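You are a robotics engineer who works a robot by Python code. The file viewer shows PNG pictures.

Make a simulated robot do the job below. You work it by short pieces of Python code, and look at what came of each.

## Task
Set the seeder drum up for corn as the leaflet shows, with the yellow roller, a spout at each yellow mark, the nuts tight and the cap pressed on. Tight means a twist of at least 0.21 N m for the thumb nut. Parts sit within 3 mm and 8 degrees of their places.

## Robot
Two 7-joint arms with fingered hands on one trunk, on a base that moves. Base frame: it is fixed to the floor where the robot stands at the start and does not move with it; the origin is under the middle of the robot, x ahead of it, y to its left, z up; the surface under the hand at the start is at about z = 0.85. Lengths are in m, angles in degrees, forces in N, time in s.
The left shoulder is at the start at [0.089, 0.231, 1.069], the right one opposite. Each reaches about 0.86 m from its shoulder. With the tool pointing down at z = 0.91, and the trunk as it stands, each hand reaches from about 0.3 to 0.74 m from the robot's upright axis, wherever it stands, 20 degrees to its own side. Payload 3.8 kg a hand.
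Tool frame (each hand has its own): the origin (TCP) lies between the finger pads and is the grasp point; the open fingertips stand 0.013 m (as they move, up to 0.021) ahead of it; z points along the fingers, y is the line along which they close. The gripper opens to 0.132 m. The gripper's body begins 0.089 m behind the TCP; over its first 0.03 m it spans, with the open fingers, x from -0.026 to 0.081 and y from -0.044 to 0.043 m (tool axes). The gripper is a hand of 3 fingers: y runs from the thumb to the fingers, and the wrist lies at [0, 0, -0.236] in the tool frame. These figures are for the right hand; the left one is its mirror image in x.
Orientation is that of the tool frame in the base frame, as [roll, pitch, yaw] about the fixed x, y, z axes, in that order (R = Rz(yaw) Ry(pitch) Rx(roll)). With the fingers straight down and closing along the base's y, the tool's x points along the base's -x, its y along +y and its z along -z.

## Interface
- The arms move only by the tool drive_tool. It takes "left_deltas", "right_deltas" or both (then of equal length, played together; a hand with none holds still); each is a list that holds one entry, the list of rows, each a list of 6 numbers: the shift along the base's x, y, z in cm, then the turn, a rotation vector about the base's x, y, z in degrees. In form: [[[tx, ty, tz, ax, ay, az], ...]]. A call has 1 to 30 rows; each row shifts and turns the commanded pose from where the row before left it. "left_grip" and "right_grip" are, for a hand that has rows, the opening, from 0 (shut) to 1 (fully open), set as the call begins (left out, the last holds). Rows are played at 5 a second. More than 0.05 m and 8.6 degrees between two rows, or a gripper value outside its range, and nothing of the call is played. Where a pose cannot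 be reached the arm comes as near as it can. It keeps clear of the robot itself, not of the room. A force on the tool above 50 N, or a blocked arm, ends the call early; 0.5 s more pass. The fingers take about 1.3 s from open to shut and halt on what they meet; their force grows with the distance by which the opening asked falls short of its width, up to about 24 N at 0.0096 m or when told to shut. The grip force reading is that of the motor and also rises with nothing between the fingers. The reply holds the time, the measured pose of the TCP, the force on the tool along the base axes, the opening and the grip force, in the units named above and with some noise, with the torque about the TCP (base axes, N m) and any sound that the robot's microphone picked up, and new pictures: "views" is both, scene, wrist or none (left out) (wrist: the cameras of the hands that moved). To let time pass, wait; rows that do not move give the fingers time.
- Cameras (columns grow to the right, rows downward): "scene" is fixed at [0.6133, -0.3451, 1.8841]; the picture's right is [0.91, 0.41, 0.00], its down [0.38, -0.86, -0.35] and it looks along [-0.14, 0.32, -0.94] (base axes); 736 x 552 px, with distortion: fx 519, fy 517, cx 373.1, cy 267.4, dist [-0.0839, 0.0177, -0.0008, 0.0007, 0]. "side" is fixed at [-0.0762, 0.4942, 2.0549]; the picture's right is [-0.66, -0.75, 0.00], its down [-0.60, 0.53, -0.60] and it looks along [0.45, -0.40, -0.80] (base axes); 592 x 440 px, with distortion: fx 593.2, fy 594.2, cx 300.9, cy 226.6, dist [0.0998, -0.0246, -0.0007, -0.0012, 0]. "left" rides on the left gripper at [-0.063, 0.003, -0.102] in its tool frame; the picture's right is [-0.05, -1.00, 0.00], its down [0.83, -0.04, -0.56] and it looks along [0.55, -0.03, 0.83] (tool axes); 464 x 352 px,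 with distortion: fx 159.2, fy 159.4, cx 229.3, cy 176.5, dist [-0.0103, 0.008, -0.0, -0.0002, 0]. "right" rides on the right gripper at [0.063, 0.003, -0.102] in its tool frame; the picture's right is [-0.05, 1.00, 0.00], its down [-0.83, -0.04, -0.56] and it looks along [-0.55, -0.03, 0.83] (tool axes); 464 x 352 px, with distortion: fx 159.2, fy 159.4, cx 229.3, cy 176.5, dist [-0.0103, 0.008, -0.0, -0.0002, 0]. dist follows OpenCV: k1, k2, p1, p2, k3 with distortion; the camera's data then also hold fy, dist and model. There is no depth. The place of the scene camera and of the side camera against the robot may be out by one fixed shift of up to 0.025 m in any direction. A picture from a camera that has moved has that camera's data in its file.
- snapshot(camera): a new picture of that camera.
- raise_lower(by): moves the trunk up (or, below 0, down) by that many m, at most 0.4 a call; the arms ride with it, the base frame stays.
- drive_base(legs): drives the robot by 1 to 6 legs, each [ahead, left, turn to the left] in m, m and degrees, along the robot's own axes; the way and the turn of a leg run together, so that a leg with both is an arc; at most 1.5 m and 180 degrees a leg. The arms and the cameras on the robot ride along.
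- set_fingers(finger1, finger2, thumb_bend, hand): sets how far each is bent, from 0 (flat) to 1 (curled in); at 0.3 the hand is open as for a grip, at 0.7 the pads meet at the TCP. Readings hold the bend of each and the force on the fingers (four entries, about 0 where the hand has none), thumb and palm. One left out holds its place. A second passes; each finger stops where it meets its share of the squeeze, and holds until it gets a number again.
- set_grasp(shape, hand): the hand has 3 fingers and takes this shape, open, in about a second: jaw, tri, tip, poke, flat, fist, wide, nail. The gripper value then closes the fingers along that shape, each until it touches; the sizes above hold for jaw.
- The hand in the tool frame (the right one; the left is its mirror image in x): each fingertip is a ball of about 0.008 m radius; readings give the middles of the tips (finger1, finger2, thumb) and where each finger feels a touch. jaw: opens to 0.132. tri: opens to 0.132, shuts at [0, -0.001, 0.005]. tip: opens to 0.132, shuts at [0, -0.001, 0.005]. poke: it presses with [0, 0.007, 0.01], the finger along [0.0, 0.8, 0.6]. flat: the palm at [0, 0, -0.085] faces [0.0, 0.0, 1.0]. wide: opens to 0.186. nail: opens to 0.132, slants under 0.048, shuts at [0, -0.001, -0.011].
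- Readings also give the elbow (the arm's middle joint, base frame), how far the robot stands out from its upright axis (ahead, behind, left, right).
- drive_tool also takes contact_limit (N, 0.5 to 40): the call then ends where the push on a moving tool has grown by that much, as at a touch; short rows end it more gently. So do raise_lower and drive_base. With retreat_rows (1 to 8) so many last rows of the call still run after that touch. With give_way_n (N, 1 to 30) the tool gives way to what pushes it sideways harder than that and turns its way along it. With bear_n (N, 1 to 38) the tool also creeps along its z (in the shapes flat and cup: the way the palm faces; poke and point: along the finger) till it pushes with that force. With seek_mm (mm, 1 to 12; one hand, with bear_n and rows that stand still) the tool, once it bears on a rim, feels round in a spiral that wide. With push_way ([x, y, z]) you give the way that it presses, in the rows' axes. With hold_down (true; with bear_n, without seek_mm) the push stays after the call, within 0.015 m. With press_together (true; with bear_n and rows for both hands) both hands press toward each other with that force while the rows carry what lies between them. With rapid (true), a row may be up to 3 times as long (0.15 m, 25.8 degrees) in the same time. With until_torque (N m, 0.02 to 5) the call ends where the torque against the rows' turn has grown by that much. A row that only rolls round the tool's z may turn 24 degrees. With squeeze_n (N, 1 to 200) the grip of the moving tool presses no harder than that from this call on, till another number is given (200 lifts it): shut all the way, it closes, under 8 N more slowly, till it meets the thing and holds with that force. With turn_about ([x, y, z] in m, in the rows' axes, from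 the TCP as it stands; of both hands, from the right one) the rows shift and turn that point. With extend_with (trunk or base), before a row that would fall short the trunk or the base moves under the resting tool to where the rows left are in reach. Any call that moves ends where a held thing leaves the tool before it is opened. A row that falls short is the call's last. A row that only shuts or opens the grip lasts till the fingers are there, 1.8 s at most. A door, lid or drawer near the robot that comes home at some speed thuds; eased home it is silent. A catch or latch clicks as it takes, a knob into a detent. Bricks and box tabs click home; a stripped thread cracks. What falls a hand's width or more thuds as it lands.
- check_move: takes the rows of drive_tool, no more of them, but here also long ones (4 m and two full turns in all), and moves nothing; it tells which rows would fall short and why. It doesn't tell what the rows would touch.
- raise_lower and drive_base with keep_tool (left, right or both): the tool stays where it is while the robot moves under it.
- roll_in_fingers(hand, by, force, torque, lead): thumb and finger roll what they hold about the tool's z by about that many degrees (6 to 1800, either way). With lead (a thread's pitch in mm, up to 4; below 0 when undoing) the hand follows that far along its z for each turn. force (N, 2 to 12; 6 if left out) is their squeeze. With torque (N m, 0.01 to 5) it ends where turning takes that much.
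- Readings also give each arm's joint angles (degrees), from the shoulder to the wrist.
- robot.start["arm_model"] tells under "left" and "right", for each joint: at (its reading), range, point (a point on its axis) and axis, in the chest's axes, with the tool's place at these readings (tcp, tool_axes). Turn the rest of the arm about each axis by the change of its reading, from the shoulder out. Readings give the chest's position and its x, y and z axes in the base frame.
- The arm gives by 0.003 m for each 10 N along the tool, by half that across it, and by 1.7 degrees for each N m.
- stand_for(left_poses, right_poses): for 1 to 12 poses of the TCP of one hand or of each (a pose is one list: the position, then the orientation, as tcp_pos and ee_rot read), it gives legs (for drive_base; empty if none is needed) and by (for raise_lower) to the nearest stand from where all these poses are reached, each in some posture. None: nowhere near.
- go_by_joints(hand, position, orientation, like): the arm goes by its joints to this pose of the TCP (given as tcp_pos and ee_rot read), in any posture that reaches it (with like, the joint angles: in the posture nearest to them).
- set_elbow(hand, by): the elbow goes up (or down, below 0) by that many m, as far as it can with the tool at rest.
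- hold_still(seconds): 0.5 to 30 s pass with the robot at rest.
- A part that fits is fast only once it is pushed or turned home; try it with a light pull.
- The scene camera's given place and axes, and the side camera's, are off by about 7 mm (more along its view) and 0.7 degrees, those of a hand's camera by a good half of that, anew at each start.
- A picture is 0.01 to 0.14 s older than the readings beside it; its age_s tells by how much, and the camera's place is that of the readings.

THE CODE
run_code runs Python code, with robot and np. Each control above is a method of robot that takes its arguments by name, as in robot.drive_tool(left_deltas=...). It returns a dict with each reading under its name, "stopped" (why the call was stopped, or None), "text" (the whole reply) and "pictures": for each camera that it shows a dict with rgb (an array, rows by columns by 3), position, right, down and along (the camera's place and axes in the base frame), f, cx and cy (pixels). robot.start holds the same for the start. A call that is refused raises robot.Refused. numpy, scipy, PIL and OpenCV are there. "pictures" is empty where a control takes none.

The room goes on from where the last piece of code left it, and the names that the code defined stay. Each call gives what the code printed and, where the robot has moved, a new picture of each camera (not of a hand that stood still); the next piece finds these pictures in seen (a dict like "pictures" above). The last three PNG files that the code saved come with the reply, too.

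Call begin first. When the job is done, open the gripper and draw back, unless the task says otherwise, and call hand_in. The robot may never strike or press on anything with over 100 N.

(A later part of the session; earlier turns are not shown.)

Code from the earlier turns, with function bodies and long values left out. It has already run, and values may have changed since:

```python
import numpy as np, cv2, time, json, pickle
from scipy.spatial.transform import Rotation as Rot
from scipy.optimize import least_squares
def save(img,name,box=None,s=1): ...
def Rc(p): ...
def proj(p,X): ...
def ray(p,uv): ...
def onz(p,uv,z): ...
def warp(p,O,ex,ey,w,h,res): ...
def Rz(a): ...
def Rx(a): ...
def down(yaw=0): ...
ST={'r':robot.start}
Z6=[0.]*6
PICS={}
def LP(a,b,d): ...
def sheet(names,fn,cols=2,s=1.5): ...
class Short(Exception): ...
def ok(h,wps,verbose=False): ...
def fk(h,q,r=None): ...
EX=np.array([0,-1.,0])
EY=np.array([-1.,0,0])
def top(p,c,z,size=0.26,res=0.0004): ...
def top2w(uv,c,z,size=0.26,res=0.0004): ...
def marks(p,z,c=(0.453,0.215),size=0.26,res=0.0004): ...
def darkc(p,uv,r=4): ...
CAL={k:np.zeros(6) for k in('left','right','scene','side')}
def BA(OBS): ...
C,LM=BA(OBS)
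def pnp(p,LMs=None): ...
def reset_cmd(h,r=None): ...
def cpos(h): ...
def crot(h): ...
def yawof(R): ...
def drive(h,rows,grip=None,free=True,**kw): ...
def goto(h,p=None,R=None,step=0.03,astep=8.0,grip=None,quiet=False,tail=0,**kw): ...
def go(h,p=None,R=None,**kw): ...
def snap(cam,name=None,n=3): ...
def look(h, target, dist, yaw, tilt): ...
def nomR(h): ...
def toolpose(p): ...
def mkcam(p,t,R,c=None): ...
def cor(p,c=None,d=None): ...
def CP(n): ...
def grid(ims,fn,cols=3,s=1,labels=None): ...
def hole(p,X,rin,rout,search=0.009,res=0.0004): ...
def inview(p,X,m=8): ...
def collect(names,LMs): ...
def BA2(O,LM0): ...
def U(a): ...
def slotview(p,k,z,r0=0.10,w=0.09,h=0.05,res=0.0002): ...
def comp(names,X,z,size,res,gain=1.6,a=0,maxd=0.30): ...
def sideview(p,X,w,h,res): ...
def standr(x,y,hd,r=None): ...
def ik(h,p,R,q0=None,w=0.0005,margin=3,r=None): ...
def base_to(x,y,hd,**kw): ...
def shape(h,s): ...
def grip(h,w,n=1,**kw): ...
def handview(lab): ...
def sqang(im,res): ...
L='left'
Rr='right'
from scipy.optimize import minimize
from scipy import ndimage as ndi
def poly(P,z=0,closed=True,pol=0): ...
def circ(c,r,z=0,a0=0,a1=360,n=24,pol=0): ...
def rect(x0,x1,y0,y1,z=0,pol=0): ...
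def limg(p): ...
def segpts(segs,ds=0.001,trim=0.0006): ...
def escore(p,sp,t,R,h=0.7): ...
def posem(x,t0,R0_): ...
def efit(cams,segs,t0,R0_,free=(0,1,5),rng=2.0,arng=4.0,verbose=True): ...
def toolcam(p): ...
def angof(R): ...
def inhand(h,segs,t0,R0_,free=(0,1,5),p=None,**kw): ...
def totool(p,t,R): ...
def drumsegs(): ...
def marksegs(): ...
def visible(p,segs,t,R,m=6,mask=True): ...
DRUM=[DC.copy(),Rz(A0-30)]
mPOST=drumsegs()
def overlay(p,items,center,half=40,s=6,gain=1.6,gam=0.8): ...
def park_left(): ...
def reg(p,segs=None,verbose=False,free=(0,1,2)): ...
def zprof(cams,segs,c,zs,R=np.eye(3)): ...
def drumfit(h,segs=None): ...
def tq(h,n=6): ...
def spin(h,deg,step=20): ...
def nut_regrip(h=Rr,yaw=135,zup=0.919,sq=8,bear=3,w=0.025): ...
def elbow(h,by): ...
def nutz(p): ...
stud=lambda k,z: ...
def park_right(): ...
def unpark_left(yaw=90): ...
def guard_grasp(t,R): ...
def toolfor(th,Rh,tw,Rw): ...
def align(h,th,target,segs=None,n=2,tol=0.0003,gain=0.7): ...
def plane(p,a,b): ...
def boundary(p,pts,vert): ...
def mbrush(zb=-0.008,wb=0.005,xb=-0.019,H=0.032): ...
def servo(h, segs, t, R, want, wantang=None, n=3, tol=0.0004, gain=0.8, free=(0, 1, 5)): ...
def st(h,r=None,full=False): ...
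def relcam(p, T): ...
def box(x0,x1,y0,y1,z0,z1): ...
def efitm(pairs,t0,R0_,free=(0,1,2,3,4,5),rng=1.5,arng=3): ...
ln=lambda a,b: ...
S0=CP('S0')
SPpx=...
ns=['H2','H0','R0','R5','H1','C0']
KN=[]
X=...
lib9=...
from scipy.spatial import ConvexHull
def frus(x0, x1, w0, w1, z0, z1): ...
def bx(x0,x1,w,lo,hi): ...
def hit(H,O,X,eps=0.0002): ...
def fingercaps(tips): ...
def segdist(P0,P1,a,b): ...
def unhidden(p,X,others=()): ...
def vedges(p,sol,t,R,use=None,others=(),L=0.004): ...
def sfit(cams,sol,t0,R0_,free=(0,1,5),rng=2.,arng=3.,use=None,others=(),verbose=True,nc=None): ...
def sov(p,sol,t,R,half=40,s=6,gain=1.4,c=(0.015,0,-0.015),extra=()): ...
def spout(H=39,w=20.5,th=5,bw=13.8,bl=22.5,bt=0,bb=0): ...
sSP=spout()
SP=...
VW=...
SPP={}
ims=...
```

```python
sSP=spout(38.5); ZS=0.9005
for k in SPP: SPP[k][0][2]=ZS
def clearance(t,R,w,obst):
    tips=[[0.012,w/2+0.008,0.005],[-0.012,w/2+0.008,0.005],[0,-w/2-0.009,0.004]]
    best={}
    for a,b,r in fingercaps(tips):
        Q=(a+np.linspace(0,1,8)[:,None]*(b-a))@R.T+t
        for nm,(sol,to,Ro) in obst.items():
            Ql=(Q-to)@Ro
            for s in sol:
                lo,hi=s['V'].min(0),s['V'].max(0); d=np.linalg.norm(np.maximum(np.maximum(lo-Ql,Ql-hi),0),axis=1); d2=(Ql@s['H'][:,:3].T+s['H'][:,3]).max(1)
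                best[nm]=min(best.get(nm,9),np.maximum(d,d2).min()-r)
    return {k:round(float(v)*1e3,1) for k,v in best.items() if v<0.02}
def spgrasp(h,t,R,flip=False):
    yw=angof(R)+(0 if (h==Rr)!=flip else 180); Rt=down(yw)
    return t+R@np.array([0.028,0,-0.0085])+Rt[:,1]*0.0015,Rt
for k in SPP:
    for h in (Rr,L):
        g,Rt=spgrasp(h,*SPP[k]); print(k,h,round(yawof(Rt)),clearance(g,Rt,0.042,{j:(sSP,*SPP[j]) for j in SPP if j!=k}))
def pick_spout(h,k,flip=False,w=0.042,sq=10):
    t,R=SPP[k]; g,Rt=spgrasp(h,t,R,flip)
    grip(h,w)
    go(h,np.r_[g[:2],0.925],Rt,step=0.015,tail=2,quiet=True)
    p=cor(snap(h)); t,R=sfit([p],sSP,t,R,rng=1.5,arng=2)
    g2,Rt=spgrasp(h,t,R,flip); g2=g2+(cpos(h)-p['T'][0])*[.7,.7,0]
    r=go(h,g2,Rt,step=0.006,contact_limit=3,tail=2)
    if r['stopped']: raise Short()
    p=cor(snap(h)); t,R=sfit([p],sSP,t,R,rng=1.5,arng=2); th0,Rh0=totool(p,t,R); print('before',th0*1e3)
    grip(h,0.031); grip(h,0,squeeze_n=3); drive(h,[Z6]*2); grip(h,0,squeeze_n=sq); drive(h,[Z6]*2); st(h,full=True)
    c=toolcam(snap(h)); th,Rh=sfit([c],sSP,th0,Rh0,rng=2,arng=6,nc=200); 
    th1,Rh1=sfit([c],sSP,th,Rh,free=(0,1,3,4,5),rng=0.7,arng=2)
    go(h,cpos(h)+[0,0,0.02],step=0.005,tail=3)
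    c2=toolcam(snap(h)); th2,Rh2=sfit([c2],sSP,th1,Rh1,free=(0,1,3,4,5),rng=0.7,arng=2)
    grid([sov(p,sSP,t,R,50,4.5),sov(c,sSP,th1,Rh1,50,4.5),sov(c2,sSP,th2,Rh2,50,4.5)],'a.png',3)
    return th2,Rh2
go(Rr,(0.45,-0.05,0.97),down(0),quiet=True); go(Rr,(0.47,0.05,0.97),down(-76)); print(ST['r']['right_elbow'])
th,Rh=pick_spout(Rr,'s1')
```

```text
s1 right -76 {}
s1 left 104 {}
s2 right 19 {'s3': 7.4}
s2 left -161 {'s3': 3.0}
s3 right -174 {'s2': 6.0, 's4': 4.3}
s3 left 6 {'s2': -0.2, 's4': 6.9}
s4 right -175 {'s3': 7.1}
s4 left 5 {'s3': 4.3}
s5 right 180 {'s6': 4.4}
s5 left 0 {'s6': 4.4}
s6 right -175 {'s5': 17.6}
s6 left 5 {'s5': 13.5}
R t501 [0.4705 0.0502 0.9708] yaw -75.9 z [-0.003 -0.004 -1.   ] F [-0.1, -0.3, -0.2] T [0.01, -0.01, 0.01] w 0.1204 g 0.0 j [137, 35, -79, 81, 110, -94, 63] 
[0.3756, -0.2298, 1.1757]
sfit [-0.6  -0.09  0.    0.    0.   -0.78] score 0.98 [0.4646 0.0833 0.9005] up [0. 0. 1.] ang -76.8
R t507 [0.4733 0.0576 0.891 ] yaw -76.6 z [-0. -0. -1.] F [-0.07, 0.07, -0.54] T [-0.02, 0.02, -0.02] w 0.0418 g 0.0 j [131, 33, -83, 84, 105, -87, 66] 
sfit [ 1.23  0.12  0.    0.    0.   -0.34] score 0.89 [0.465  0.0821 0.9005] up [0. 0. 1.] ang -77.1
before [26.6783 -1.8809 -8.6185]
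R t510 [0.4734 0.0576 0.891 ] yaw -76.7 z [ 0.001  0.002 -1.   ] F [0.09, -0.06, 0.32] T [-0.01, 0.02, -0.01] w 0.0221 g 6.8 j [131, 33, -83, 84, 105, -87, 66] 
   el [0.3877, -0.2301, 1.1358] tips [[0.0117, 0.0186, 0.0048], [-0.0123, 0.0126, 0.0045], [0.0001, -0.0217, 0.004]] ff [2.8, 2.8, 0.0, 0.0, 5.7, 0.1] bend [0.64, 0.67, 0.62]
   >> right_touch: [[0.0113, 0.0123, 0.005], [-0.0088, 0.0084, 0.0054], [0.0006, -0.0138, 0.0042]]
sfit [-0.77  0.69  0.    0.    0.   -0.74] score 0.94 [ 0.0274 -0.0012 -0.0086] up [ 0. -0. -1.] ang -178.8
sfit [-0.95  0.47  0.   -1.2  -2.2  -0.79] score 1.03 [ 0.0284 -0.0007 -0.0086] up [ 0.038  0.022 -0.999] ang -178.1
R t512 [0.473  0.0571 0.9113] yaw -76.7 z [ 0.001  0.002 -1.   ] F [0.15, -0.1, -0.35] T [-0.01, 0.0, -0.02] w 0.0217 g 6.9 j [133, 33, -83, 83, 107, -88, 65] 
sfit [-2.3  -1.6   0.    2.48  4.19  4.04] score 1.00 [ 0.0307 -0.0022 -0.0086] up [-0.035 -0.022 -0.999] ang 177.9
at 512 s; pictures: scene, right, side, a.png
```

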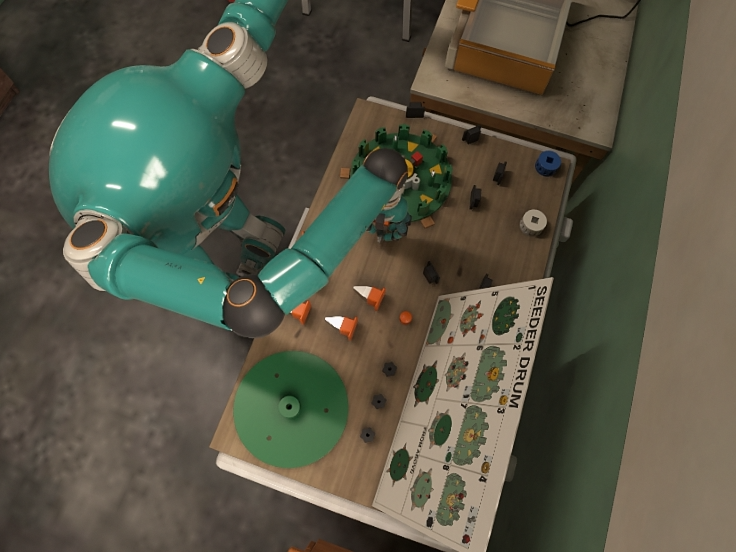

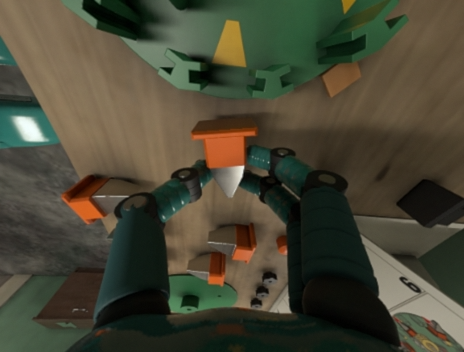

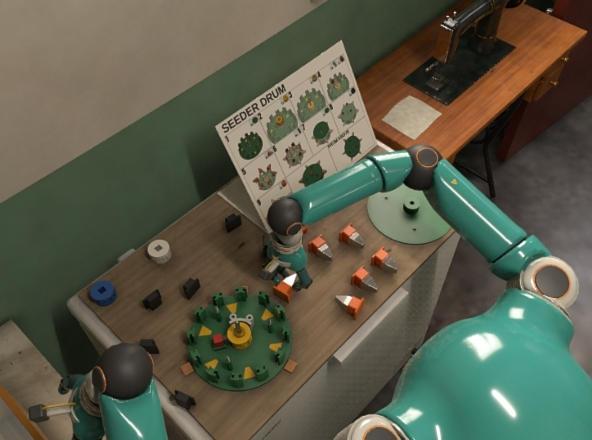

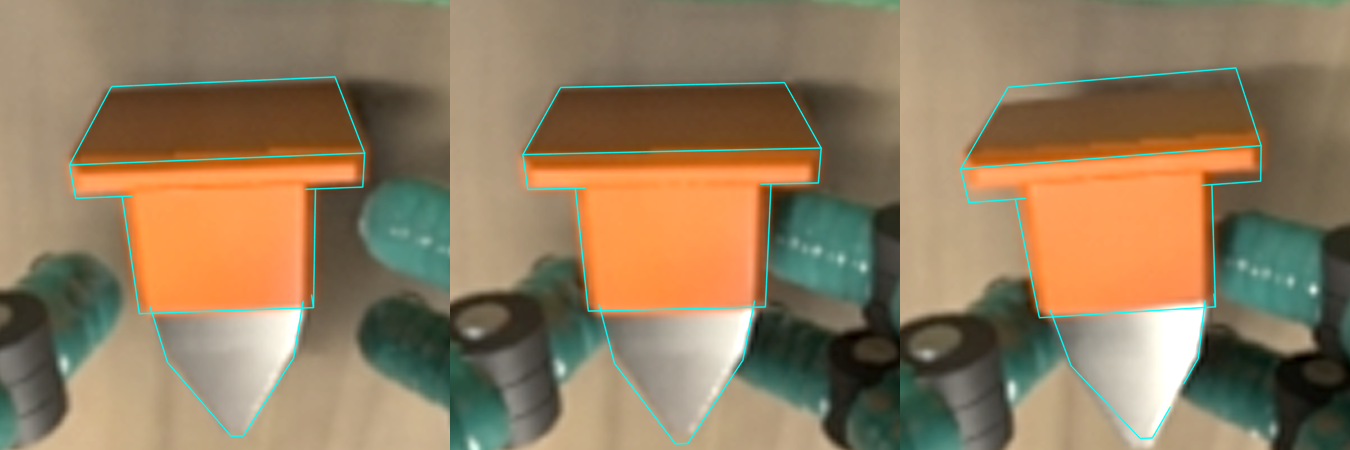

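```python
ims=[]
for i in range(3):
    c=toolcam(snap(Rr))
    th,Rh=sfit([c],sSP,th,Rh,free=(0,1,2,3,4,5),rng=2,arng=6,nc=500) ; th,Rh=sfit([c],sSP,th,Rh,free=(0,1,2,3,4,5),rng=0.7,arng=2)
    ims.append(sov(c,sSP,th,Rh,50,4.5))
    r=drive(Rr,[Z6]*8); st(Rr,full=True)
grid(ims,'a.png',3)
```

```text
sfit [ 0.31 -0.14 -0.77  0.18  0.21  0.4 ] score 0.98 [ 0.0304 -0.0023 -0.0078] up [-0.039 -0.025 -0.999] ang 177.5
sfit [-0.03  0.02  0.06  0.04  0.01  0.01] score 0.95 [ 0.0305 -0.0023 -0.0078] up [-0.039 -0.025 -0.999] ang 177.5
R t514 [0.4729 0.0572 0.9111] yaw -76.7 z [ 0.001  0.002 -1.   ] F [-0.06, 0.2, -0.31] T [0.01, 0.0, 0.05] w 0.0217 g 7.1 j [133, 33, -83, 84, 107, -88, 65] 
   el [0.3863, -0.2302, 1.148] tips [[0.0126, 0.0171, 0.0037], [-0.0123, 0.0126, 0.0045], [0.0, -0.0202, 0.0045]] ff [2.6, 2.5, 0.0, 0.0, 4.9, 0.1] bend [0.64, 0.67, 0.63]
   >> right_touch: [[0.0104, 0.0118, 0.0041], [-0.0087, 0.0066, 0.0053], [0.0013, -0.0127, 0.0044]]
sfit [-0.37 -0.08 -1.15 -4.13 -3.98  0.46] score 0.98 [ 0.0309 -0.0024 -0.0067] up [ 0.034  0.043 -0.998] ang 177.0
sfit [ 0.11 -0.02 -0.11  0.06  0.12 -0.07] score 0.99 [ 0.0308 -0.0024 -0.0066] up [ 0.031  0.042 -0.999] ang 177.1
R t515 [0.4729 0.0572 0.9111] yaw -76.7 z [ 0.001  0.002 -1.   ] F [-0.23, -0.24, -0.41] T [0.01, 0.04, 0.04] w 0.0217 g 6.9 j [133, 33, -83, 84, 107, -88, 65] 
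   el [0.3863, -0.2302, 1.148] tips [[0.0126, 0.0171, 0.0037], [-0.0123, 0.0126, 0.0045], [0.0, -0.0202, 0.0045]] ff [2.6, 2.5, 0.0, 0.0, 5.0, 0.0] bend [0.64, 0.67, 0.63]
   >> right_touch: [[0.011, 0.0116, 0.0043], [-0.009, 0.0065, 0.0058], [0.0016, -0.0129, 0.0035]]
sfit [-1.07  0.62  0.25  0.44 -2.49 -1.67] score 1.00 [ 0.0319 -0.0018 -0.0068] up [ 0.075  0.033 -0.997] ang 178.6
sfit [ 0.03 -0.01 -0.11 -0.05  0.06  0.  ] score 1.02 [ 0.0318 -0.0018 -0.0067] up [ 0.073  0.034 -0.997] ang 178.6
R t517 [0.4729 0.0572 0.9111] yaw -76.7 z [ 0.001  0.002 -1.   ] F [-0.08, 0.09, -0.41] T [0.0, 0.01, 0.02] w 0.0208 g 7.0 j [133, 33, -83, 84, 107, -88, 65] 
   el [0.3863, -0.2302, 1.148] tips [[0.0117, 0.0178, 0.0051], [-0.0123, 0.0126, 0.0045], [0.0, -0.0202, 0.0045]] ff [2.6, 2.4, 0.0, 0.1, 4.8, 0.0] bend [0.64, 0.67, 0.63]
   >> right_touch: [[0.0119, 0.0127, 0.0055], [-0.0085, 0.0063, 0.0047], [0.0014, -0.0125, 0.0043]]
at 517 s; pictures: scene, side, a.png
```

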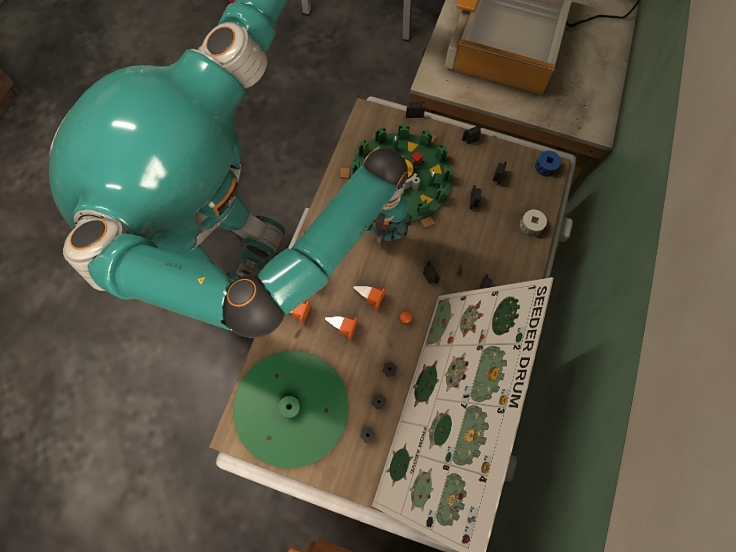

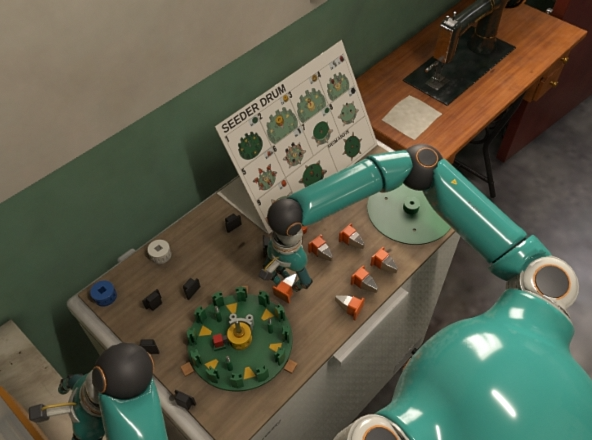

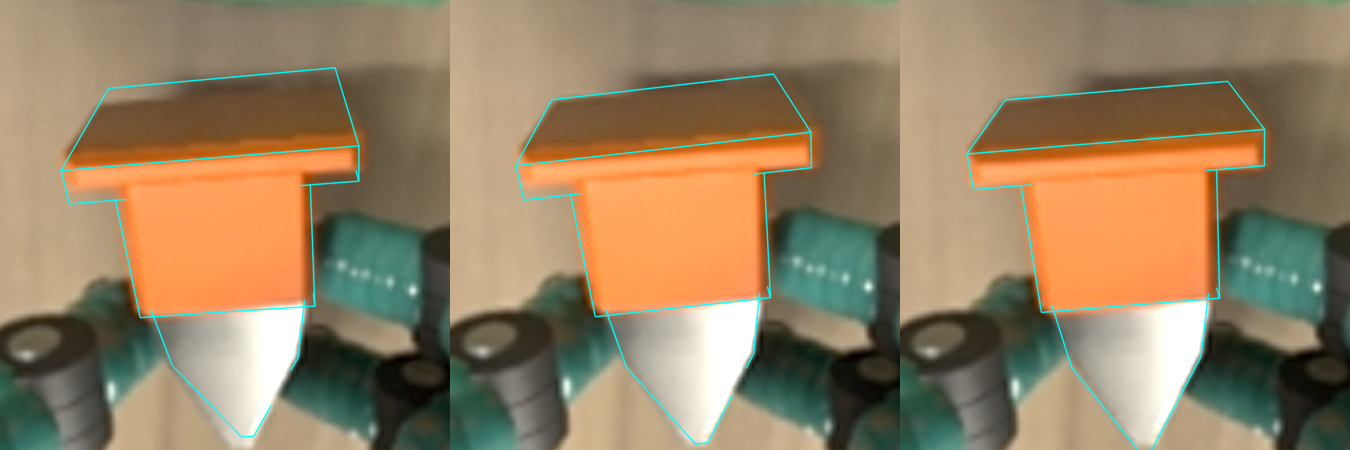

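```python
lib10 = r'''
def firsthit(sol,O,D):
    best=np.full(len(D),np.inf); idx=np.full(len(D),-1)
    for k,s in enumerate(sol):
        H=s['H']; a=D@H[:,:3].T; b=-(H[:,:3]@O+H[:,3])
        with np.errstate(divide='ignore',invalid='ignore'): t=b/a
        tin=np.where(a<0,t,-np.inf).max(1); tout=np.where(a>0,t,np.inf).min(1)
        m=(tin<tout)&(tin>0)&(tin<best); best[m]=tin[m]; idx[m]=k
    return idx
def chan(p,kind):
    key='ch_'+kind
    if key not in p or p.get(key+'id')!=id(p['rgb']):
        g=ndi.gaussian_filter(p['rgb'].astype(np.float32),(0.5,0.5,0))
        if kind=='or': c=np.clip(((g[...,0]-g[...,1])/(g.sum(2)+15)-0.07)/0.13,0,1)
        elif kind=='blk':
            s=g.sum(2)+12; ch=np.abs(g[...,0]-g[...,1]*1.08)/s+np.abs(g[...,1]-g[...,2]*1.08)/s
            c=np.clip(1-(ch-0.02)/0.07,0,1)*np.clip((330-s)/100,0,1)
        p[key]=ndi.gaussian_filter(c,0.5); p[key+'id']=id(p['rgb'])
    return p[key]
def silpts(p,sol,t,R,use,others=()):
    S=vedges(p,sol,t,R,None,others,L=0.0015)
    M=np.array([(a+b)/2 for a,b,_ in S]); Tn=np.array([(b-a)/np.linalg.norm(b-a) for a,b,_ in S])
    X=M@R.T+t; uv=proj(p,X); d=proj(p,X+(Tn@R.T)*0.0005)-uv; d/=np.linalg.norm(d,axis=1,keepdims=True)+1e-9; nr=np.c_[d[:,1],-d[:,0]]
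    O=R.T@(p['position']-t); ins=lambda q: np.isin(firsthit(sol,O,ray(p,q)@R),use)
    a=ins(uv+nr*0.25); b=ins(uv-nr*0.25); k=a!=b; nr=np.where(a[:,None],-nr,nr)  # outward
    k&=ins(uv-nr*1.8)&~ins(uv+nr*2.5)
    return M[k],nr[k]
def silfit(cams,sol,t,R,kind='or',use=(0,1),free=(0,1,2,3,4,5),prior=None,others=(),rng=4.,verbose=True,it=5,bias=0.0):
    free=list(free); t=np.asarray(t,float); tp,Rp,sg=prior if prior else (t,R,np.array([5,5,5,10,10,10.]))
    for i in range(it):
        obs=[]
        for p in cams:
            M,nr=silpts(p,sol,t,R,use,others)
            if len(M)<5: continue
            uv=proj(p,M@R.T+t); C=chan(p,kind); r_=rng if i<2 else min(rng,2.5); s=np.arange(-r_,r_+.01,0.1)
            Q=uv[:,None]+nr[:,None]*s[None,:,None]; v=ndi.map_coordinates(C,[Q[...,1],Q[...,0]],order=1,mode='nearest')
            g=-np.gradient(ndi.gaussian_filter1d(v,4,axis=1,mode='nearest'),0.1,axis=1); j=(g*np.exp(-(s/r_)**2*0.5)).argmax(1); gm=g[np.arange(len(g)),j]
            W=np.clip(g-0.4*gm[:,None],0,None)*(np.abs(s[None]-s[j][:,None])<1.5); off=(W*s).sum(1)/(W.sum(1)+1e-9)
            k=gm>0.12; obs.append((p,M[k],nr[k],uv[k]+nr[k]*(off[k,None]-bias),np.minimum(gm[k]/0.3,1)))
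        def full(y): x=np.zeros(6); x[free]=y; return x
        def f(y):
            t2,R2=posem(full(y),t,R); r=np.concatenate([((proj(p,M@R2.T+t2)-q)*n).sum(1)*w for p,M,n,q,w in obs])
            r=np.sign(r)*np.sqrt(np.log1p((r/0.5)**2))*0.5
            return np.r_[r,np.r_[Rp.T@(t2-tp)*1e3,Rot.from_matrix(Rp.T@R2).as_rotvec(degrees=True)]/sg]
        sres=least_squares(f,np.zeros(len(free)),diff_step=None,x_scale=1.0); t,R=posem(full(sres.x),t,R)
    res=np.concatenate([((proj(p,M@R.T+t)-q)*n).sum(1) for p,M,n,q,w in obs])
    if verbose: print('sil',t,'up',R[:,2].round(3),'ang %.1f'%angof(R),'n',len(res),'mean %.2f mad %.2f'%(np.median(res),np.median(np.abs(res))))
    silfit.mad=np.median(np.abs(res))
    return t,R
'''
open('lib10.py','w').write(lib10); exec(lib10)
for k in SPP:
    for n in VW[k][:3]:
        oth=[(sSP,*SPP[j]) for j in SPP if j!=k]
        print(k,n,end=' '); silfit([CP(n)],sSP,*SPP[k],others=oth)
print()
t,R=silfit([c],sSP,th,Rh)
t,R=silfit([c],sSP,np.array([0.028,-0.001,-0.0086]),Rz(180)@np.diag([1,-1,-1.]),rng=7,it=7)
grid([sov(c,sSP,t,R,50,6),overlay(dict(c,rgb=np.repeat((chan(c,'or')*160).astype(np.uint8)[...,None],3,2)),[(vedges(c,sSP,t,R),t,R)],t+R@np.array([0.015,0,-0.015]),50,6)],'a.png',2)
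```

```text
s1 K3 sil [0.4641 0.085  0.9047] up [0.001 0.06  0.998] ang -79.1 n 177 mean -0.03 mad 0.35
s1 B1 sil [0.4625 0.0851 0.9011] up [-0.07   0.085  0.994] ang -77.1 n 152 mean -0.02 mad 0.15
s1 E3 sil [0.464  0.0831 0.9071] up [-0.003 -0.046  0.999] ang -76.7 n 132 mean -0.10 mad 0.19
s2 K4 sil [ 0.3287 -0.025   0.9066] up [-0.009 -0.017  1.   ] ang 19.2 n 137 mean -0.04 mad 0.10
s2 K0 sil [ 0.3301 -0.0245  0.9007] up [-0.015 -0.003  1.   ] ang 18.4 n 136 mean -0.01 mad 0.16
s2 K5 sil [ 0.3331 -0.031   0.9079] up [-0.004 -0.027  1.   ] ang 17.8 n 184 mean -0.18 mad 0.32
s3 K4 sil [ 0.3925 -0.0837  0.9038] up [-0.009  0.021  1.   ] ang -176.1 n 138 mean -0.05 mad 0.16
s3 K0 sil [ 0.3972 -0.0824  0.9059] up [0.039 0.025 0.999] ang -174.9 n 156 mean -0.04 mad 0.15
s3 K1 sil [ 0.3988 -0.0842  0.9063] up [0.056 0.019 0.998] ang -173.9 n 164 mean -0.11 mad 0.21
s4 K4 sil [ 0.3993 -0.1557  0.9016] up [-0.019  0.04   0.999] ang -175.4 n 136 mean 0.01 mad 0.22
s4 K5 sil [ 0.3998 -0.1567  0.9035] up [-0.017  0.005  1.   ] ang -176.3 n 158 mean -0.03 mad 0.13
s4 K1 sil [ 0.4023 -0.1534  0.9058] up [0.009 0.038 0.999] ang -174.1 n 151 mean -0.05 mad 0.11
s5 K2 sil [ 0.5243 -0.0724  0.9028] up [-0.023  0.019  1.   ] ang 178.3 n 159 mean -0.04 mad 0.24
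s5 K0 sil [ 0.523  -0.0705  0.9061] up [0.026 0.006 1.   ] ang 178.9 n 149 mean 0.01 mad 0.18
s5 H2 sil [ 0.5249 -0.0706  0.9027] up [ 0.036 -0.024  0.999] ang 178.8 n 173 mean -0.01 mad 0.37
s6 K2 sil [ 0.5012 -0.1465  0.9052] up [0.011 0.019 1.   ] ang -174.8 n 160 mean -0.04 mad 0.14
s6 K5 sil [ 0.4956 -0.1495  0.9077] up [ 0.005 -0.004  1.   ] ang -175.4 n 138 mean -0.04 mad 0.15
s6 K1 sil [ 0.4996 -0.1468  0.9038] up [-0.002  0.011  1.   ] ang -175.4 n 164 mean -0.05 mad 0.16

sil [ 0.0324 -0.0015 -0.0094] up [ 0.08   0.016 -0.997] ang 179.4 n 137 mean 0.01 mad 0.29
sil [ 0.0324 -0.0015 -0.0094] up [ 0.079  0.015 -0.997] ang 179.5 n 137 mean 0.01 mad 0.28
at 517 s; pictures: a.png
```

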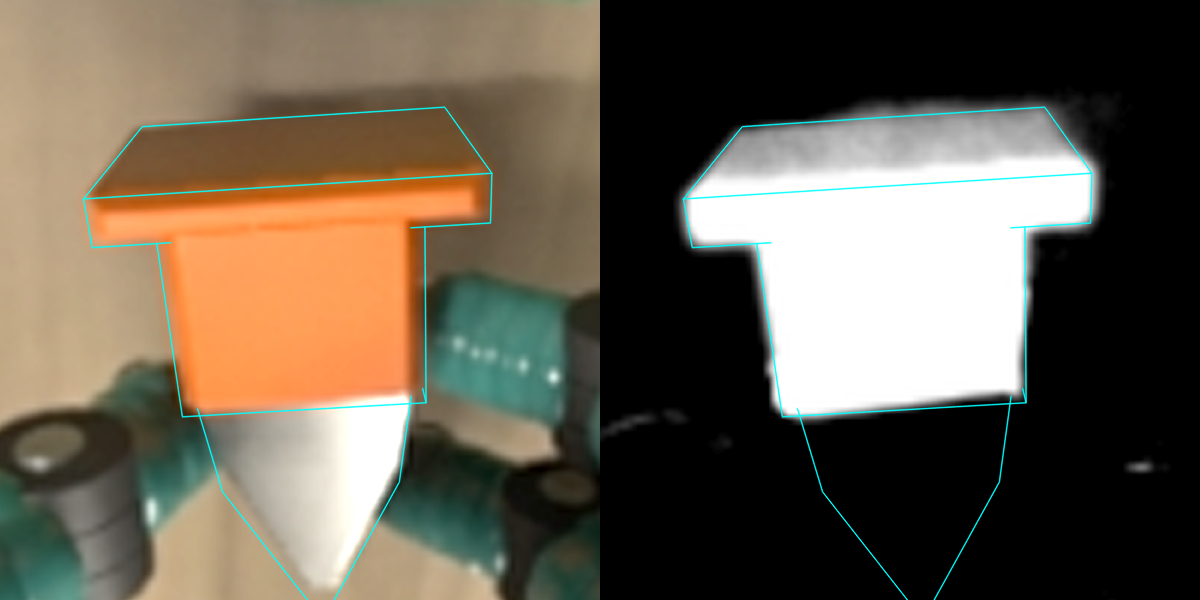

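```python
def holdfit(h,p,sol,th,Rh,kind='or',use=(0,1),gp=np.array([0.028,0,-0.013])):
    c=toolcam(p)
    t1,R1=silfit([c],sol,th,Rh,kind,use,bias=0.45,prior=(th,Rh,np.array([3,3,0.7,6,6,6.])),rng=5,it=5)
    t2,R2=sfit([c],sol,t1,R1,free=(0,1,2,3,4,5),rng=0.6,arng=1.2,nc=60)
    d=np.degrees(Rot.from_matrix(R1.T@R2).magnitude())
    if d>5: print('fits differ',d); return t1,R1,c
    return (t1+t2)/2,Rot.from_matrix([R1,R2]).mean().as_matrix(),c
def visible(p,segs,t,R,m=6,mask=True):
    M=np.array([(a+b)/2 for a,b,_ in segs])@R.T+t
    v=unhidden(p,M,OCC+HELD_OCC(p))
    return [s for s,k in zip(segs,v) if k]
OCC=[([bx(-24,24,24,0,31),bx(-6,6,6,0,81)],DRUM[0],DRUM[1])]
HELD={}
def HELD_OCC(p):
    h=p['cam']
    if h in HELD and 'T' in p:
        sol,th,Rh=HELD[h]; T=p['T']; return [(sol,T[0]+T[1]@th,T[1]@Rh)]
    return []
def slotpose(a,z): return np.r_[(DRUM[0]+U(a)*0.098)[:2],z],Rz(a)
def slot_err(h,p,th,Rh,a,H):
    T=p['T']; tw,Rw=slotpose(a,0.91); b=T[0]+T[1]@(th+Rh@[0,0,-H]); Rr_=Rw.T@T[1]@Rh
    e=Rw.T@(b-tw); rv=Rot.from_matrix(Rr_).as_rotvec(degrees=True)
    print('slot err rad,tan,z mm',(e*1e3).round(2),'rot',rv.round(1),'reg',(p['d'][:3]*1e3).round(1)); return e,rv
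def over_slot(h,sol,th,Rh,a,H=0.0385,kind='or',use=(0,1),zc=None,via=()):
    HELD[h]=(sol,th,Rh)
    tw,Rw=slotpose(a,0.925+H); Rt=Rw@Rh.T; pt=tw-Rt@th
    zc=zc or pt[2]+0.005
    go(h,np.r_[cpos(h)[:2],zc],step=0.012,quiet=True)
    for v in via: go(h,np.r_[v[0],v[1],zc],down(v[2]),step=0.02,astep=6,quiet=True)
    go(h,np.r_[pt[:2],zc],Rt,step=0.02,astep=6,quiet=True)
    go(h,pt,Rt,step=0.005,tail=2)
    p=snap(h,n=4); th,Rh,c=holdfit(h,p,sol,th,Rh,kind,use); HELD[h]=(sol,th,Rh)
    p=reg(p); off=cpos(h)-p['T'][0]; slot_err(h,p,th,Rh,a,H)
    tw,Rw=slotpose(a,0.9145+H); Rt=Rw@Rh.T; pt=tw-Rt@th
    go(h,pt+off,Rt,step=0.003,astep=2,tail=2,contact_limit=3)
    p=reg(snap(h,n=4)); e,rv=slot_err(h,p,th,Rh,a,H)
    for i in range(2):
        if np.hypot(e[0],e[1])<0.0005: break
        d=-Rw@np.r_[e[:2],0]*0.8; drive(h,[[d[0]*100,d[1]*100,-0.03,0,0,0],Z6,Z6],free=False)
        p=reg(snap(h,n=4)); e,rv=slot_err(h,p,th,Rh,a,H)
    T=p['T']; save(sov(p,sol,T[0]+T[1]@th,T[1]@Rh,65,8,1.5,c=(0.005,0,-0.025),extra=[(visible(p,mPOST,*DRUM),*DRUM)]),'a.png')
    return th,Rh
th,Rh,c=holdfit(Rr,snap(Rr),sSP,np.array([0.0318,-0.0018,-0.0067]),Rh)
th,Rh=over_slot(Rr,sSP,th,Rh,274.65)
```

```text
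sil [ 0.0317 -0.0016 -0.0068] up [ 0.085  0.027 -0.996] ang 179.1 n 137 mean -0.12 mad 0.30
sfit [-0.17  0.01 -0.56 -1.16  0.65  0.69] score 1.06 [ 0.0318 -0.0016 -0.0063] up [ 0.074  0.048 -0.996] ang 178.4
R t520 [0.4657 0.0855 0.9549] yaw -86.7 z [ 0.028  0.085 -0.996] F [-0.06, -0.05, -0.03] T [0.02, 0.03, 0.04] w 0.0212 g 7.0 j [137, 33, -80, 83, 109, -87, 76] 
sil [ 0.0315 -0.0017 -0.0066] up [ 0.109  0.027 -0.994] ang 179.2 n 137 mean 0.05 mad 0.29
sfit [-0.59 -0.02  0.73 -0.01  2.27  0.84] score 1.02 [ 0.0321 -0.0017 -0.0072] up [ 0.069  0.028 -0.997] ang 178.5
slot err rad,tan,z mm [ 0.39  1.27 15.18] rot [ 0.4 -0.3 -0.2] reg [ 0.5 -0.3 -0.6]
R t521 [0.4646 0.0847 0.9436] yaw -86.3 z [ 0.025  0.094 -0.995] F [0.27, 0.3, -0.08] T [-0.01, 0.04, 0.03] w 0.0212 g 7.1 j [136, 33, -80, 84, 108, -85, 77] 
slot err rad,tan,z mm [-0.26 -0.96  5.21] rot [0.2 0.2 0.2] reg [-0.2 -0.  -0. ]
slot err rad,tan,z mm [-0.52  0.17  5.15] rot [0.2 0.2 0.3] reg [ 0.  -0.   0.3]
slot err rad,tan,z mm [-0.59  0.02  5.1 ] rot [0.2 0.2 0.3] reg [-0.   0.2  0.5]
at 523 s; pictures: scene, right, side, a.png
```

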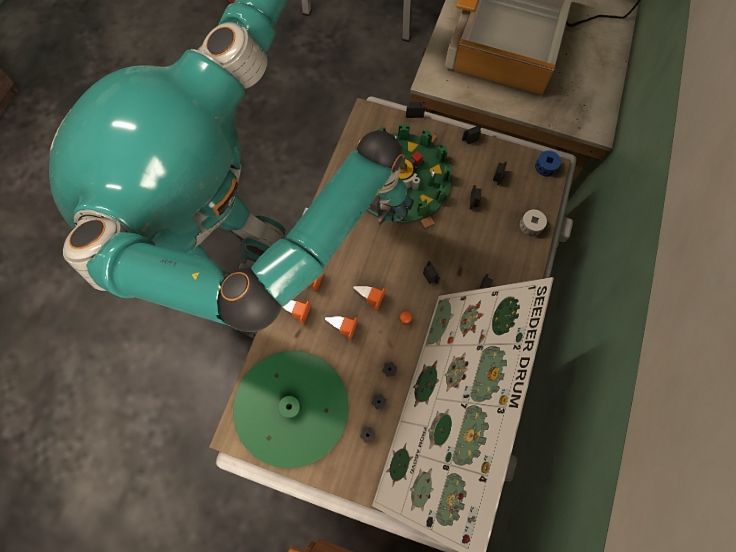

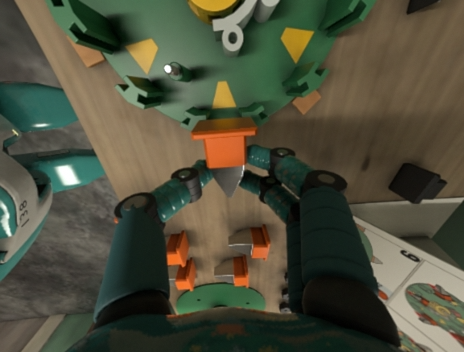

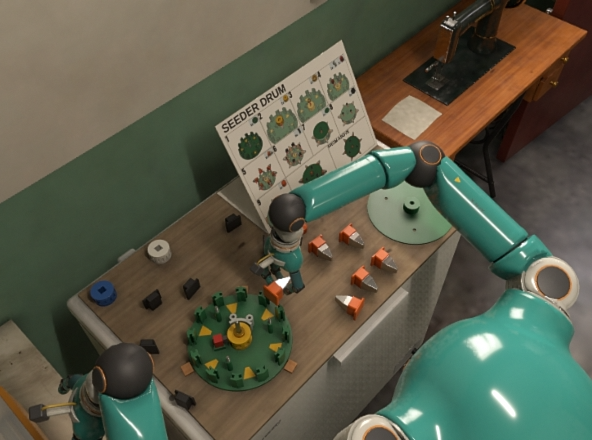

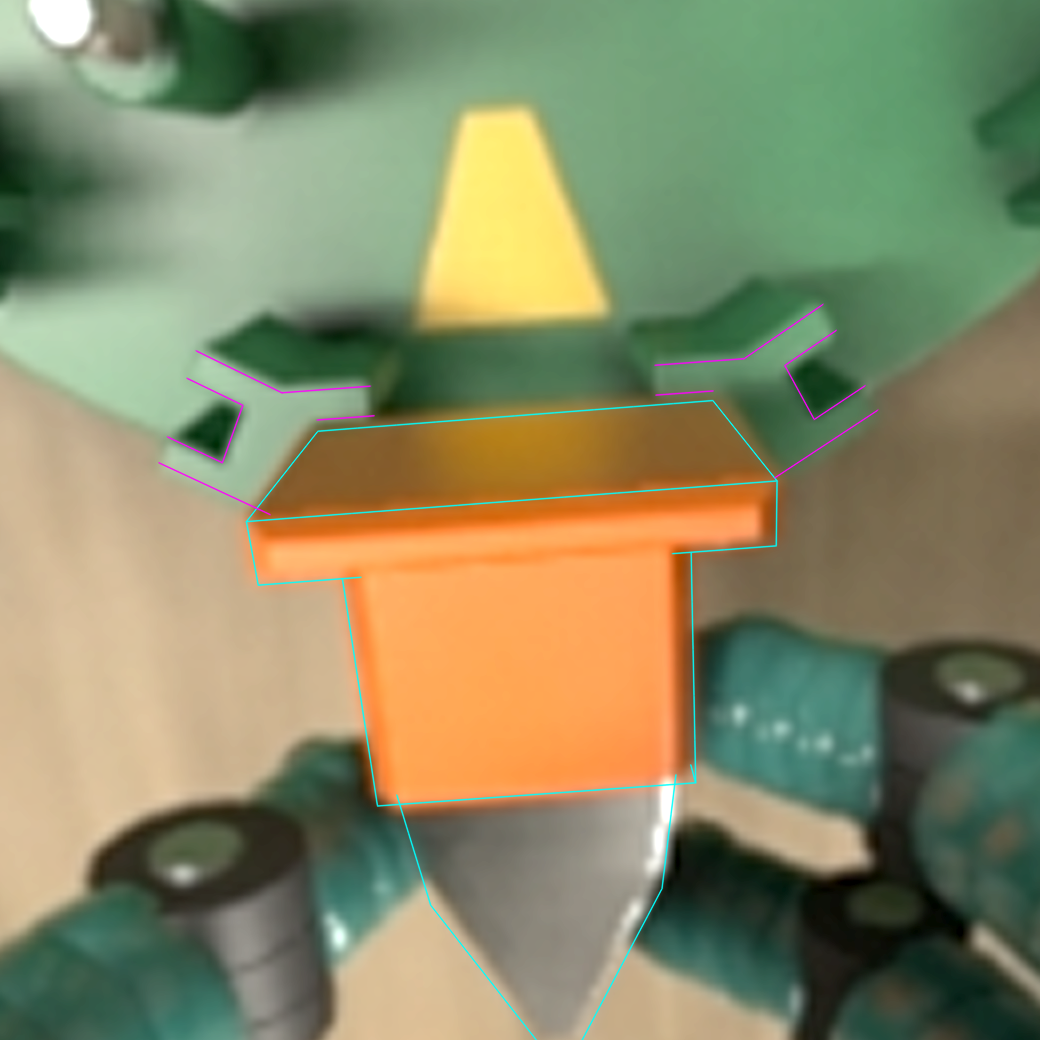

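```python
import inspect
h=Rr
p=snap(h,n=4); th,Rh,c=holdfit(h,p,sSP,th,Rh); HELD[h]=(sSP,th,Rh)
p=reg(p); e,rv=slot_err(h,p,th,Rh,274.65,0.0385)
print(th*1e3, Rot.from_matrix(Rh).as_euler('xyz',degrees=True))
r=go(h,cpos(h)+[0,0,-0.012],step=0.002,contact_limit=3,tail=2)
st(h,full=True)
p=snap(h,n=4); th2,Rh2,c=holdfit(h,p,sSP,th,Rh); p=reg(p); e,rv=slot_err(h,p,th2,Rh2,274.65,0.0385)
print(th2*1e3, Rot.from_matrix(Rh2).as_euler('xyz',degrees=True))
T=p['T']; save(sov(p,sSP,T[0]+T[1]@th2,T[1]@Rh2,65,8,1.5,c=(0.005,0,-0.025),extra=[(visible(p,mPOST,*DRUM),*DRUM)]),'a.png')
```

```text
sil [ 0.0314 -0.0017 -0.0068] up [ 0.101  0.032 -0.994] ang 178.9 n 137 mean 0.08 mad 0.26
sfit [-0.78  0.06  0.58  0.41  1.79  0.46] score 1.01 [ 0.0322 -0.0016 -0.0073] up [ 0.07   0.026 -0.997] ang 178.5
slot err rad,tan,z mm [-0.68 -0.05  5.24] rot [0.1 0.4 0.4] reg [-0.   0.2  0.5]
[31.7707 -1.6764 -7.0333] [178.2291   4.8655 178.7133]
R t525 [0.465  0.0846 0.9308] yaw -86.3 z [ 0.025  0.094 -0.995] F [0.04, -0.63, -0.33] T [-0.03, -0.03, 0.0] w 0.0209 g 6.8 j [135, 33, -81, 85, 107, -84, 77] 
R t525 [0.465  0.0846 0.9308] yaw -86.3 z [ 0.025  0.094 -0.995] F [0.04, -0.63, -0.33] T [-0.03, -0.03, 0.0] w 0.0209 g 6.8 j [135, 33, -81, 85, 107, -84, 77] 
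   el [0.3828, -0.2273, 1.157] tips [[0.0126, 0.0176, 0.0045], [-0.0123, 0.0126, 0.0045], [0.0, -0.0202, 0.0045]] ff [3.3, 2.2, 0.0, 0.1, 5.4, 0.0] bend [0.64, 0.67, 0.63]
   >> right_touch: [[0.0105, 0.0124, 0.0049], [-0.0086, 0.0075, 0.005], [0.0006, -0.0143, 0.0035]]
sil [ 0.0312 -0.0018 -0.007 ] up [ 0.089  0.026 -0.996] ang 179.0 n 137 mean 0.09 mad 0.33
sfit [-0.82  0.17  0.39 -0.69  1.08  0.4 ] score 1.06 [ 0.0321 -0.0017 -0.0073] up [ 0.07   0.038 -0.997] ang 178.6
slot err rad,tan,z mm [ 0.73  0.1  -7.82] rot [-0.1  0.7  0.3] reg [ 0.3 -0.2 -0.1]
[31.6335 -1.7521 -7.1421] [178.0576   4.5292 178.8258]
at 525 s; pictures: scene, right, side, a.png
```

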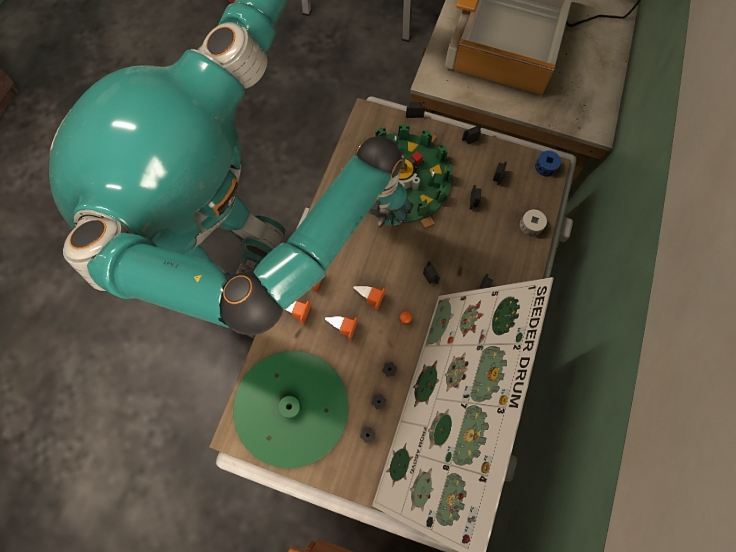

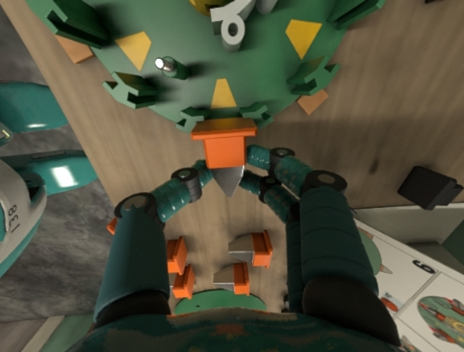

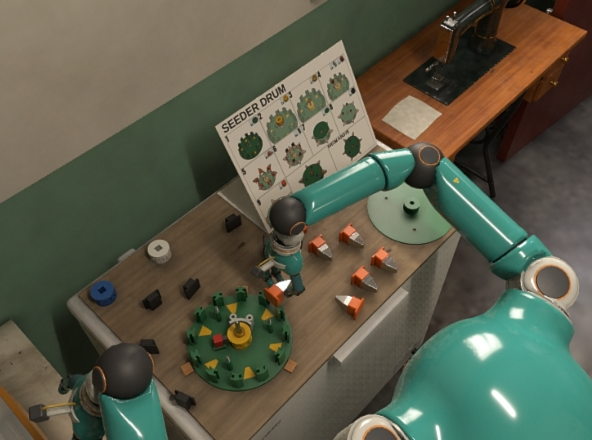

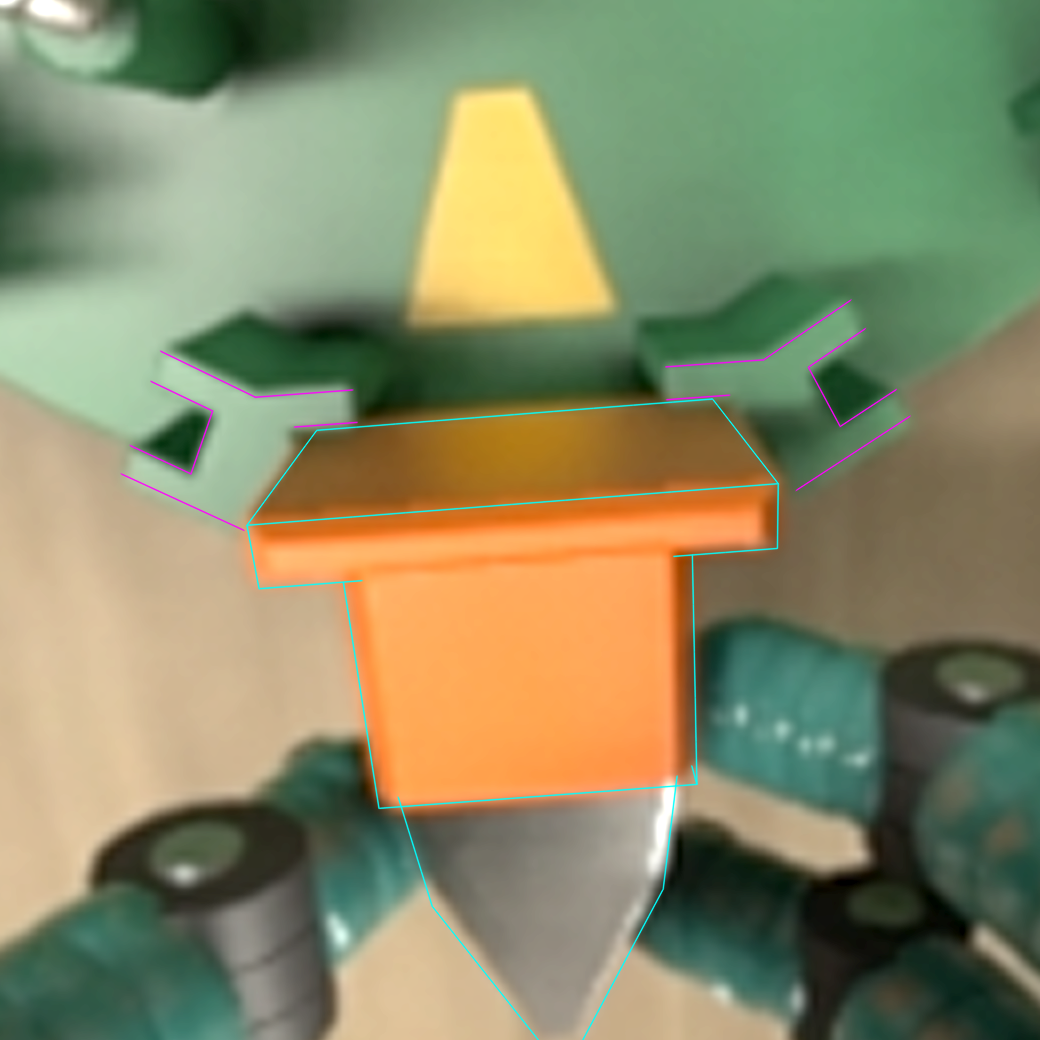

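```python
th,Rh=th2,Rh2
r=go(h,cpos(h)+[0,0,-0.018],step=0.003,contact_limit=3,tail=1)
p=snap(h,n=3); th2,Rh2,c=holdfit(h,p,sSP,th,Rh); p=reg(p); e,rv=slot_err(h,p,th2,Rh2,274.65,0.0385)
if not r['stopped']:
    r=go(h,cpos(h)+[0,0,-0.0405-e[2]],step=0.002,contact_limit=3,tail=2)
    print(r['stopped'])
p=snap(h,n=4); th2,Rh2,c=holdfit(h,p,sSP,th2,Rh2); p=reg(p); e,rv=slot_err(h,p,th2,Rh2,274.65,0.0385)
T=p['T']; save(sov(p,sSP,T[0]+T[1]@th2,T[1]@Rh2,65,8,1.5,c=(0.005,0,-0.025),extra=[(visible(p,mPOST,*DRUM),*DRUM)]),'a.png')
```

```text
R t526 [0.4651 0.0849 0.9121] yaw -86.3 z [ 0.025  0.094 -0.995] F [-0.6, -0.6, -0.2] T [-0.05, -0.07, -0.01] w 0.0209 g 6.7 j [133, 33, -82, 86, 106, -83, 78] 
sil [ 0.0318 -0.0009 -0.0069] up [ 0.111  0.19  -0.976] ang -178.0 n 130 mean 0.12 mad 0.36
sfit [-0.27 -0.22 -0.5   0.64  1.19  1.03] score 0.91 [ 0.0321 -0.0012 -0.0064] up [ 0.09   0.179 -0.98 ] ang -178.8
slot err rad,tan,z mm [  0.45  -5.57 -25.69] rot [-8.8 -0.7 -2.6] reg [ 0.   0.1 -0.1]
R t529 [0.4651 0.0834 0.8988] yaw -86.3 z [ 0.025  0.094 -0.995] F [-0.07, -0.26, 2.1] T [0.02, 0.01, 0.01] w 0.0206 g 8.2 j [133, 33, -83, 87, 105, -81, 78] 
None
sil [ 0.031  -0.0008 -0.0064] up [ 0.091  0.202 -0.975] ang -178.3 n 124 mean 0.13 mad 0.31
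sfit [-0.52 -2.08 -0.53  5.21  0.11  3.32] score 0.90 [ 0.0315 -0.0029 -0.0062] up [ 0.09   0.113 -0.99 ] ang 178.4
fits differ 6.177164104256618
slot err rad,tan,z mm [  1.31  -5.9  -40.35] rot [-9.9 -0.1 -2.6] reg [ 0.2  0.5 -0.2]
at 529 s; pictures: scene, right, side, a.png
```

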